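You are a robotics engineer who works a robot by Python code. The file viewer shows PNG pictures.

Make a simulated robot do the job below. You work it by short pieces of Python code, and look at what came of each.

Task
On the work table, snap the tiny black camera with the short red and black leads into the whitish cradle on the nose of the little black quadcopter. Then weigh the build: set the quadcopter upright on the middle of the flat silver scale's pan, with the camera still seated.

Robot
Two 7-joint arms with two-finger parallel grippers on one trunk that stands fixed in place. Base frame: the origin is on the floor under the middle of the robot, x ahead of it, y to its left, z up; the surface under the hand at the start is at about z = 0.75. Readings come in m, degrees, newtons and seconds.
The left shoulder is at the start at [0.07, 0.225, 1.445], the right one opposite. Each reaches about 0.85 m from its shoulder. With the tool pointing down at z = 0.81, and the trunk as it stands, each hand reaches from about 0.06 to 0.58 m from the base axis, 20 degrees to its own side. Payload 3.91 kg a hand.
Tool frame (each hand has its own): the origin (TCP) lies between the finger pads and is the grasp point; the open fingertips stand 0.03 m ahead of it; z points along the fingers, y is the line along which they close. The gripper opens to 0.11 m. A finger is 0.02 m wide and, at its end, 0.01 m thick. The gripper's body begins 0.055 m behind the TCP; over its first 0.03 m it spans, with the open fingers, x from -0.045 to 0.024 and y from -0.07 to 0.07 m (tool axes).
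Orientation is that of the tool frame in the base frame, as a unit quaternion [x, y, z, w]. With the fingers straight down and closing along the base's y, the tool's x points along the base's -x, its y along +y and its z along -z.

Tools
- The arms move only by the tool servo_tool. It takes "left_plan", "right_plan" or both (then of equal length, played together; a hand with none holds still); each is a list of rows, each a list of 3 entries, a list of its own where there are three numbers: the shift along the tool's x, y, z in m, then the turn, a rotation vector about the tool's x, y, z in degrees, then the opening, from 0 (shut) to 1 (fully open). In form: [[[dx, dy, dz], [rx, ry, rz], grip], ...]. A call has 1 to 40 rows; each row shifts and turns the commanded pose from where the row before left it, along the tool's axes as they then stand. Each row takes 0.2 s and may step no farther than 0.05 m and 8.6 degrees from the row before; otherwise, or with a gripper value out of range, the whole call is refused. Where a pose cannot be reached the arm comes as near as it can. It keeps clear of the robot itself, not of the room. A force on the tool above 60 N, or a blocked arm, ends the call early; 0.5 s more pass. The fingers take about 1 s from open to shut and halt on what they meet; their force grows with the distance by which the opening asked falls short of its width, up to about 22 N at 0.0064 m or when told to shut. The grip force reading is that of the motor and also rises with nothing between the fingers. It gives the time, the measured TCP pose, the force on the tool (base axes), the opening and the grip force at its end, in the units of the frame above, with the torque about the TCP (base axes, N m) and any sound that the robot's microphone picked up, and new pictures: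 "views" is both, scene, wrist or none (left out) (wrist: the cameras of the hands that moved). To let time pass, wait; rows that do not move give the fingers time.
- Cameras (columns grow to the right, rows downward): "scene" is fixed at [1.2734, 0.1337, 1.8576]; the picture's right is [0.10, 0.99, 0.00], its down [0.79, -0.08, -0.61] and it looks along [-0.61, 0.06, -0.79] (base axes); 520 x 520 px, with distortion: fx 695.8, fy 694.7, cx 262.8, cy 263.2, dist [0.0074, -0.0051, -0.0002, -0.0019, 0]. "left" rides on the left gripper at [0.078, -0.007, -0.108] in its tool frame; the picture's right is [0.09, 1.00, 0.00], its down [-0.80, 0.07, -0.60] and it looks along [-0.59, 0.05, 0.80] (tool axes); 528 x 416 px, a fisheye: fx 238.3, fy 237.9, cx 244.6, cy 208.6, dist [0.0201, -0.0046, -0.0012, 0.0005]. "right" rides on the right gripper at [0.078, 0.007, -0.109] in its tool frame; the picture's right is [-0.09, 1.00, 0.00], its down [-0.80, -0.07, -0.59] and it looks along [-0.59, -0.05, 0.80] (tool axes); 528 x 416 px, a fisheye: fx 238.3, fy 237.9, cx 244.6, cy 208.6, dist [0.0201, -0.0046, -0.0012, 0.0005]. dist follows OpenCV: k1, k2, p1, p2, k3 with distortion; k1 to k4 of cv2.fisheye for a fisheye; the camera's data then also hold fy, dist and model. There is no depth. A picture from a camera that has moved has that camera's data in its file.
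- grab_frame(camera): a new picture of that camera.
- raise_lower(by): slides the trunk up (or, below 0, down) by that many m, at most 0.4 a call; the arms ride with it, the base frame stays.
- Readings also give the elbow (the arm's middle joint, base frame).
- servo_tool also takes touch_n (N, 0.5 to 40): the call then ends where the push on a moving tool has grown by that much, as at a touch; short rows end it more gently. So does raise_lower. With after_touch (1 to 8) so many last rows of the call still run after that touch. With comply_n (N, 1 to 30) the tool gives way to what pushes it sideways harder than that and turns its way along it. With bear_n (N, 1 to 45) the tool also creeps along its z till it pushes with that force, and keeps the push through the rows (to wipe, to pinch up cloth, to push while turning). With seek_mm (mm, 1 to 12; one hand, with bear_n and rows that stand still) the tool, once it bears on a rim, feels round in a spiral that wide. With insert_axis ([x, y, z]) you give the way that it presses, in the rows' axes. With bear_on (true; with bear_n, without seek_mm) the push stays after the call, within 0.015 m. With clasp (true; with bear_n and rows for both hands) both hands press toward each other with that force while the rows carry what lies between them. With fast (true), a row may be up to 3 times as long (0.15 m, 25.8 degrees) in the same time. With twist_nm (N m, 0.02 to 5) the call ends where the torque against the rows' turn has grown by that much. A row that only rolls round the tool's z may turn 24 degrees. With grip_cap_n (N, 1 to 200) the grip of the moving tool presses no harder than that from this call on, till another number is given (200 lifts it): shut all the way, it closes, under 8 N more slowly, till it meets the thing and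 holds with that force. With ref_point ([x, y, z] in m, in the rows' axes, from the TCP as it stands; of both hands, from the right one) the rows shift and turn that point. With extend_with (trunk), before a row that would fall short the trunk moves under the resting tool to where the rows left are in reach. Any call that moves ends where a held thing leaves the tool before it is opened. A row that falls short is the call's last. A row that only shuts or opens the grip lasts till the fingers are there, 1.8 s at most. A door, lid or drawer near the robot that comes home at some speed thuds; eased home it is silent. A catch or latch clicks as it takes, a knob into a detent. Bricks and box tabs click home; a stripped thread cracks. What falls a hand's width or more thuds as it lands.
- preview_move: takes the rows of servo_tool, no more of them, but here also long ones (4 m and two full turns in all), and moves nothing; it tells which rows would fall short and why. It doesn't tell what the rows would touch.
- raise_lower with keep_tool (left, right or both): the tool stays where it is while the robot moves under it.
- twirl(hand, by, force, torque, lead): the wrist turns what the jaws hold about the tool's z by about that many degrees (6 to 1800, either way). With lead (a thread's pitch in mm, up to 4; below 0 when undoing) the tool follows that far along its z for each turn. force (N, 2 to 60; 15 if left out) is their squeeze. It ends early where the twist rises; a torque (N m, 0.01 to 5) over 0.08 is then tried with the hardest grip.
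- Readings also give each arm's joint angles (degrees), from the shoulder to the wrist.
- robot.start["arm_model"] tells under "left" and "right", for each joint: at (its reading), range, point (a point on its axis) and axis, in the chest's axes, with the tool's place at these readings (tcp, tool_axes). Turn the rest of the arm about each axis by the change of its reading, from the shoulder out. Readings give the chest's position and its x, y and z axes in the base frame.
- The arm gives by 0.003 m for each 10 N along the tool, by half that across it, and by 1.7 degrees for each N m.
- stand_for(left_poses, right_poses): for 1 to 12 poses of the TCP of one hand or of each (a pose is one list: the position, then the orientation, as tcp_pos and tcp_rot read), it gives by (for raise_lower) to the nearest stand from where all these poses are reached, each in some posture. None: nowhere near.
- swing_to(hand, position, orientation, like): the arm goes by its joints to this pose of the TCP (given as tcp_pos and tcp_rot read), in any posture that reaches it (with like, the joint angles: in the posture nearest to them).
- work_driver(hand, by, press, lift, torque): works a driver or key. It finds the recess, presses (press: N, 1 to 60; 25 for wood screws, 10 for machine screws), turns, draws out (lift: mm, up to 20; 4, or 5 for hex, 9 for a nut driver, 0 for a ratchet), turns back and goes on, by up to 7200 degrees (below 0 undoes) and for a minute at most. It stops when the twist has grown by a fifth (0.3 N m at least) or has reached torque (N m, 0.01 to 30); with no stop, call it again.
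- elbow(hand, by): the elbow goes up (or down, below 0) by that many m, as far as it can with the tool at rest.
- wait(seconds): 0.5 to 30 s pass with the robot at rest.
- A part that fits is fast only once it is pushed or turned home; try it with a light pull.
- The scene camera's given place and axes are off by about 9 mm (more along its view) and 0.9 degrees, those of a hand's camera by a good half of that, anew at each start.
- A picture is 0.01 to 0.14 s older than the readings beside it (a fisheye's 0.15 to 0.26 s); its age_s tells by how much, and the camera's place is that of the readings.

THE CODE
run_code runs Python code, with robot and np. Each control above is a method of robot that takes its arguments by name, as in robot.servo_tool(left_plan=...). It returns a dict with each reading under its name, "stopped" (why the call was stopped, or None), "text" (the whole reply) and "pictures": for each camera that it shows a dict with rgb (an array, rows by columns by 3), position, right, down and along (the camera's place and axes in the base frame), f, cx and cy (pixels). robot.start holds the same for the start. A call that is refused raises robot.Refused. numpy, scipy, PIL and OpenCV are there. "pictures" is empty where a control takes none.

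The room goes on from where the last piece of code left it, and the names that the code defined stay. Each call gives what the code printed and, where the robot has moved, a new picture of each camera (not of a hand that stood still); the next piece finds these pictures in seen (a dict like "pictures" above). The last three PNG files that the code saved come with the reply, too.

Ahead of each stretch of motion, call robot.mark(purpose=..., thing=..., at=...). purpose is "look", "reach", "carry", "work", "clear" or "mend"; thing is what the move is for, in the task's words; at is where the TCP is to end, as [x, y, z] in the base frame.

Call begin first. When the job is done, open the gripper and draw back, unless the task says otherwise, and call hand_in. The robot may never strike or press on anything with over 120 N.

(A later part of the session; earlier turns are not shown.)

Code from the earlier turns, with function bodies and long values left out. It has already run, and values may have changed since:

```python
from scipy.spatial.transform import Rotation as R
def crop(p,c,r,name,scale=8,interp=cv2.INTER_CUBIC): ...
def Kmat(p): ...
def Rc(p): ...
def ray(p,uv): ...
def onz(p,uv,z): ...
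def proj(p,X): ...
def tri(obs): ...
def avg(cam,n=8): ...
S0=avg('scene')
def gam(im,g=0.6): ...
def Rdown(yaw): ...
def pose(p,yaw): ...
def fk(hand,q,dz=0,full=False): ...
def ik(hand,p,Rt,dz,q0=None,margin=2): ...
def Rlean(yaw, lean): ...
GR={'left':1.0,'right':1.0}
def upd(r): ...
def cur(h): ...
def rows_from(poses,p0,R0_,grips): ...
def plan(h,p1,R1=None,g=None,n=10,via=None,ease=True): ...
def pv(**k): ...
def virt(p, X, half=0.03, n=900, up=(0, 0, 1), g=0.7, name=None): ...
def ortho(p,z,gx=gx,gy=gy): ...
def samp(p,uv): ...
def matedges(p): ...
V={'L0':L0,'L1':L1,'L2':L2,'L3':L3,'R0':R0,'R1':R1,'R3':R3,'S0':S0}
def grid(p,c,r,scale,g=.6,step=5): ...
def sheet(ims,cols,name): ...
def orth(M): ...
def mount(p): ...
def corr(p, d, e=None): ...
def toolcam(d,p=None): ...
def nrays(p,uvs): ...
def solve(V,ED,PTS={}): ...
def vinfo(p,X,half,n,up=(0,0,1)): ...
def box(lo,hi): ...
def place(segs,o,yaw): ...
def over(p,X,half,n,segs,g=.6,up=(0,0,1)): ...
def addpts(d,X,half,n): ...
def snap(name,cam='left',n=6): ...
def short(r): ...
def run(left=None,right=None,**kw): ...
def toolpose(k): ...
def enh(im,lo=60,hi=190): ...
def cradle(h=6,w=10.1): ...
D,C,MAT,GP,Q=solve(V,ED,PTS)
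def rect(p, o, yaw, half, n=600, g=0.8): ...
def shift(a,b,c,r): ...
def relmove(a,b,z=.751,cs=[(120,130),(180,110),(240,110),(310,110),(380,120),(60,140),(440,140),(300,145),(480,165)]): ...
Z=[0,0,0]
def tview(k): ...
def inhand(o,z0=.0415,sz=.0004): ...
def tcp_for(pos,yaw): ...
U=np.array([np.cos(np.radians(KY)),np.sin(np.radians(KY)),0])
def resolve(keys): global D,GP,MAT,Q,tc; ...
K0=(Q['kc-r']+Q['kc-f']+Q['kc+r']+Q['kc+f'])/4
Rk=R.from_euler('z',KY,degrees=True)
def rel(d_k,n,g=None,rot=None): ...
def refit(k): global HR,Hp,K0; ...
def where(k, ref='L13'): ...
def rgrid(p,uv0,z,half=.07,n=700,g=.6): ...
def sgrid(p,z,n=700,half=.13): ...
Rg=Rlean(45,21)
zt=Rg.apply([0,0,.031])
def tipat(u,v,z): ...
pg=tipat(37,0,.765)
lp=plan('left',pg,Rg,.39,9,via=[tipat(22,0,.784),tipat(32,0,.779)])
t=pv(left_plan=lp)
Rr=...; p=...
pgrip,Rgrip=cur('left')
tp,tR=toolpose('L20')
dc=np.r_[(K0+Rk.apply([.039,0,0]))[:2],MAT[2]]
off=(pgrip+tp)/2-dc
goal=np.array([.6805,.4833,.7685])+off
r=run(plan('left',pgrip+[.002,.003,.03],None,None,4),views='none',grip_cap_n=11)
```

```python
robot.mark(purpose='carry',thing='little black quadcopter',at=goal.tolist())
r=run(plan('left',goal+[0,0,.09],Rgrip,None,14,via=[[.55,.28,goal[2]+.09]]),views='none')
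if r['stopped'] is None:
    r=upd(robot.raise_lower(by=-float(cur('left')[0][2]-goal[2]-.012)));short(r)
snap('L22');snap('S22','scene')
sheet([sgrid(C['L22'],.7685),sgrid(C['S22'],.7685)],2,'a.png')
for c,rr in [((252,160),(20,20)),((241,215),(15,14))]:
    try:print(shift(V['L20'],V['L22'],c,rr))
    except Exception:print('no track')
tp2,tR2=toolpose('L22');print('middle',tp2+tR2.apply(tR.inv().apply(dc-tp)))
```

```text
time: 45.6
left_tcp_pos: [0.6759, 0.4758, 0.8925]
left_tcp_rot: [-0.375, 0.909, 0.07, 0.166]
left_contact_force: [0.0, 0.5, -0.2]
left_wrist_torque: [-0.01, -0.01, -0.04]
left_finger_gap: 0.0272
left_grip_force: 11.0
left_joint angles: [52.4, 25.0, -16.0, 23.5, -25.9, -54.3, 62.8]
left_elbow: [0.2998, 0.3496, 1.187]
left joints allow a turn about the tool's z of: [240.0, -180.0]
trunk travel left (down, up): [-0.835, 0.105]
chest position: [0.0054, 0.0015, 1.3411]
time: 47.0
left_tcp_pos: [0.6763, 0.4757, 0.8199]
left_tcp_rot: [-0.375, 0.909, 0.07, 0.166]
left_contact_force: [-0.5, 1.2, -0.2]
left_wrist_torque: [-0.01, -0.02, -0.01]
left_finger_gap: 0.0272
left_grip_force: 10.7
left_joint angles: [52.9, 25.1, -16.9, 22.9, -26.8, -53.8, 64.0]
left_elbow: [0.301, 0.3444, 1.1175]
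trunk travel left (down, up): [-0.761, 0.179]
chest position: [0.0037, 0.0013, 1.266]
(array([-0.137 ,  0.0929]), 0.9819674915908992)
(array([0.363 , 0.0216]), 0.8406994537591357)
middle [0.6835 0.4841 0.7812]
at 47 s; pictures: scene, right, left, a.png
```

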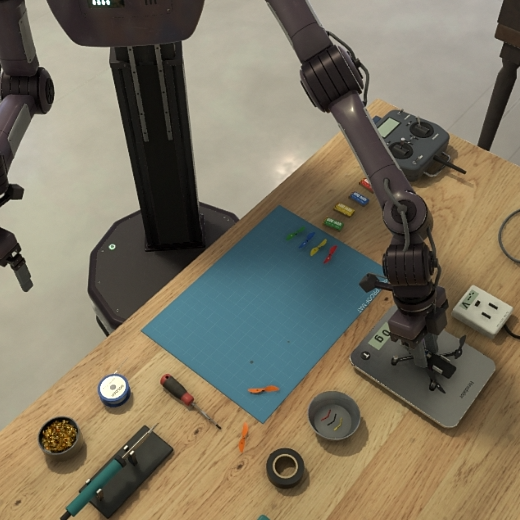

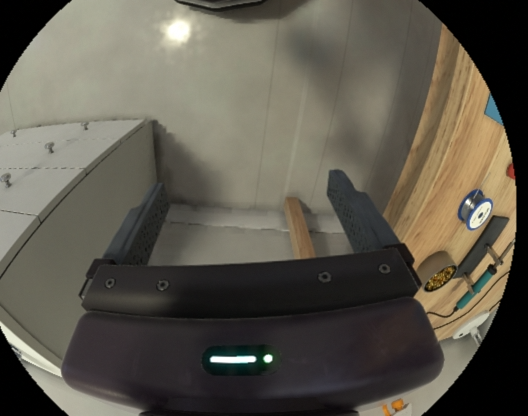

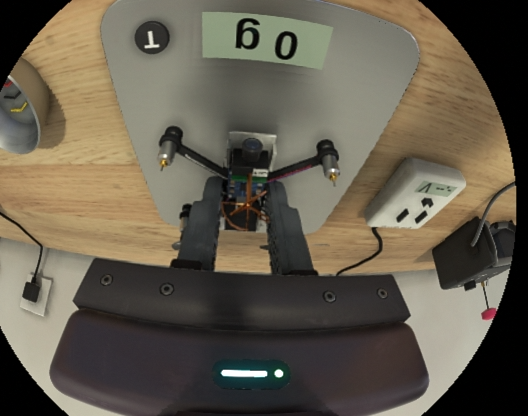

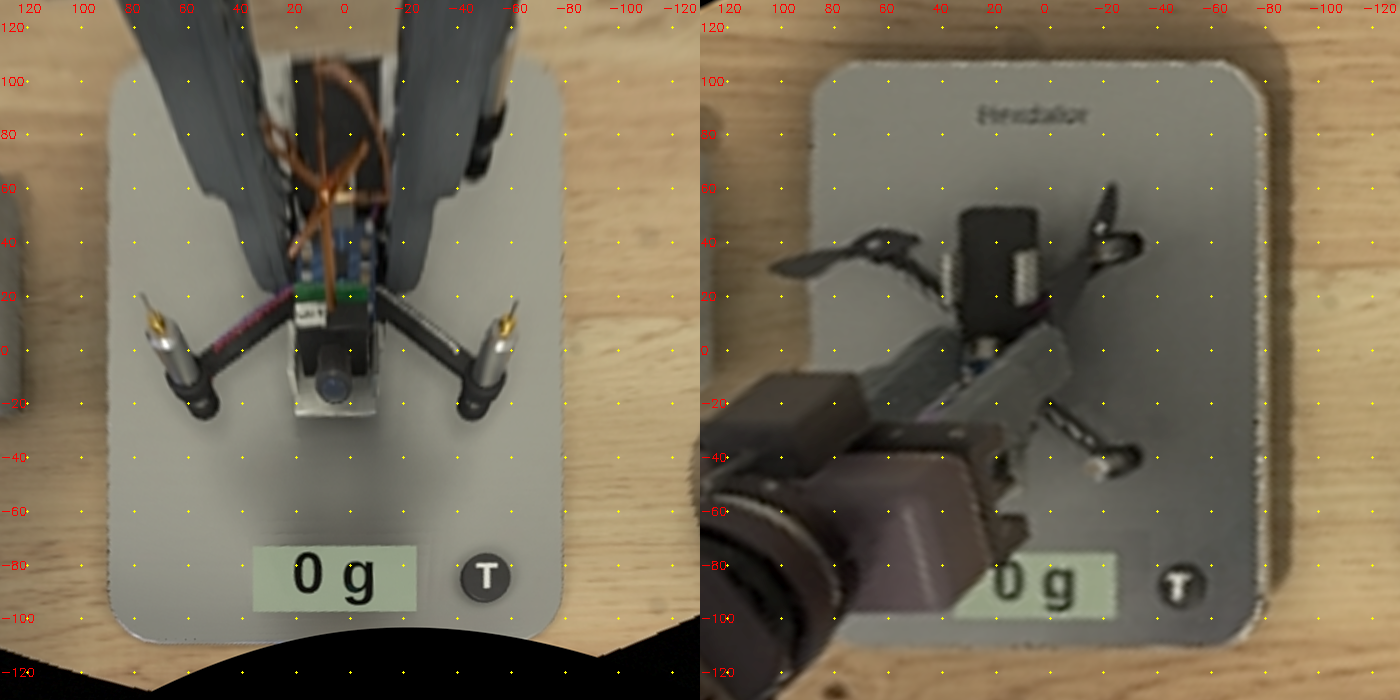

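```python
lp=rel([-2,1,-9],3)+rel([0,0,-7],9)
t=pv(left_plan=lp);print(t)
if 'every row' in t:
    r=run(lp,views='none',touch_n=1.5)
    snap('L23')
    try:print(shift(V['L22'],V['L23'],(252,160),(20,20)))
    except Exception:print('no track')
```

```text
every row is in reach
time: 49.9
left_tcp_pos: [0.6744, 0.4745, 0.803]
left_tcp_rot: [-0.375, 0.91, 0.069, 0.166]
left_contact_force: [-0.4, 0.1, 0.3]
left_wrist_torque: [-0.02, -0.07, -0.01]
left_finger_gap: 0.0272
left_grip_force: 10.6
left_joint angles: [54.0, 23.8, -17.4, 18.3, -23.7, -50.9, 61.2]
left_elbow: [0.3081, 0.3417, 1.119]
left joints allow a turn about the tool's z of: [240.0, -170.0]
trunk travel left (down, up): [-0.761, 0.179]
chest position: [0.0036, 0.0011, 1.266]
stopped in row 12 (left hand): the force on the tool changed by as much as was asked; the commanded pose now lies on the row's line, as far along as the tool got
(array([-0.0522, -0.1716]), 0.9962418319064873)
at 50 s; pictures: scene, left
```

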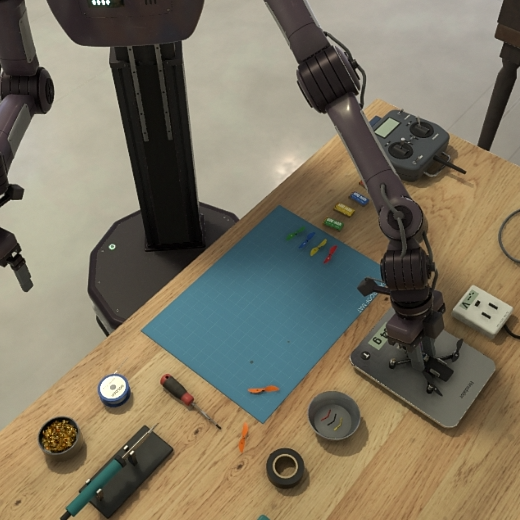

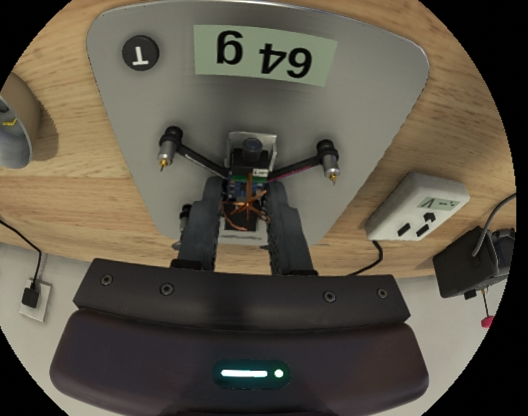

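```python
p,Rr=cur('left');b=Rr.apply([0,0,-1]);end=p+b*.13-U*.05
robot.mark(purpose='clear',thing='little black quadcopter',at=end.tolist())
GR['left']=.40
lp=[[Z,Z,.40],[Z,Z,.40]]+plan('left',end,None,.40,10,via=[p+b*.06,p+b*.11])
t=pv(left_plan=lp);print(t)
if 'every row' in t:
    r=run(lp,views='none')
    r=upd(robot.wait(seconds=1.5))
    snap('L24');snap('S24','scene')
    X=np.array([.681,.484,.78])
    sheet([over(C['L24'],X-U*.025,.05,700,[],.7),sgrid(C['S24'],.7665)],2,'a.png')
    sheet([S0['rgb'],V['S24']['rgb']],2,'b.png')
```

```text
every row is in reach
time: 53.2
left_tcp_pos: [0.6051, 0.4066, 0.9275]
left_tcp_rot: [-0.375, 0.91, 0.069, 0.166]
left_contact_force: [0.0, -0.2, -0.2]
left_wrist_torque: [0.01, -0.01, 0.0]
left_finger_gap: 0.0443
left_grip_force: 0.1
left_joint angles: [32.2, 19.2, 11.3, 72.7, -63.2, -89.2, 89.7]
left_elbow: [0.2355, 0.3267, 1.0394]
left joints allow a turn about the tool's z of: [310.0, -240.0]
trunk travel left (down, up): [-0.761, 0.179]
chest position: [0.0048, 0.0009, 1.2669]
at 55 s; pictures: scene, left, a.png, b.png
```

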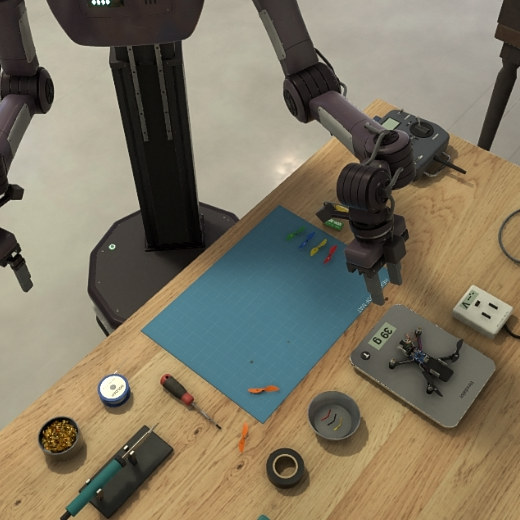

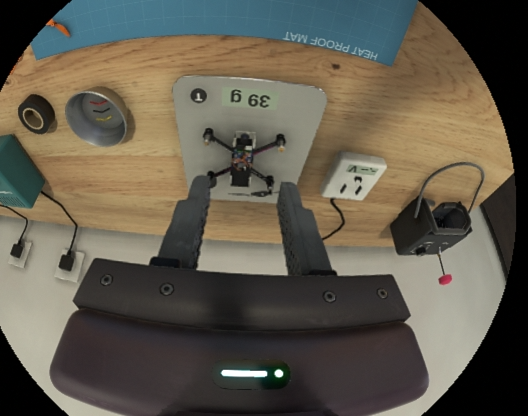

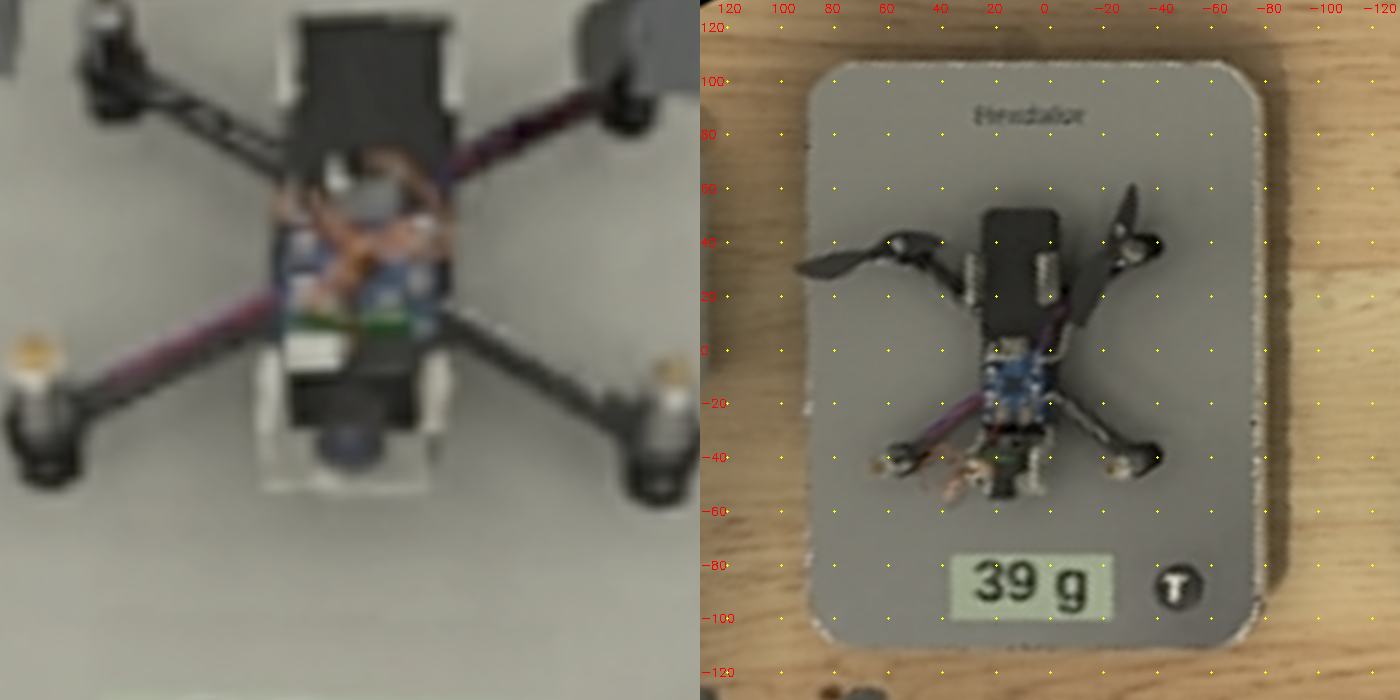

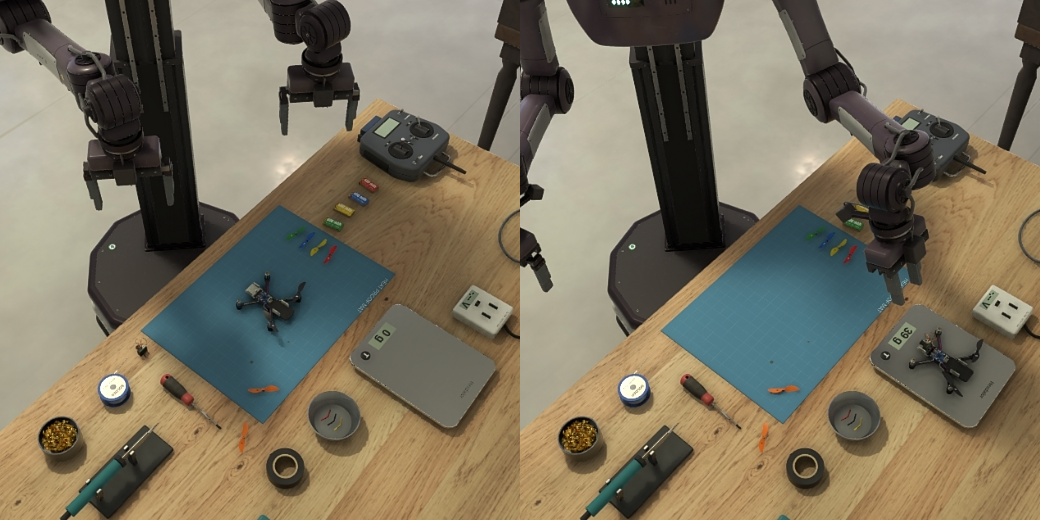

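Request:
hand_in()

```text
Handed in.
```

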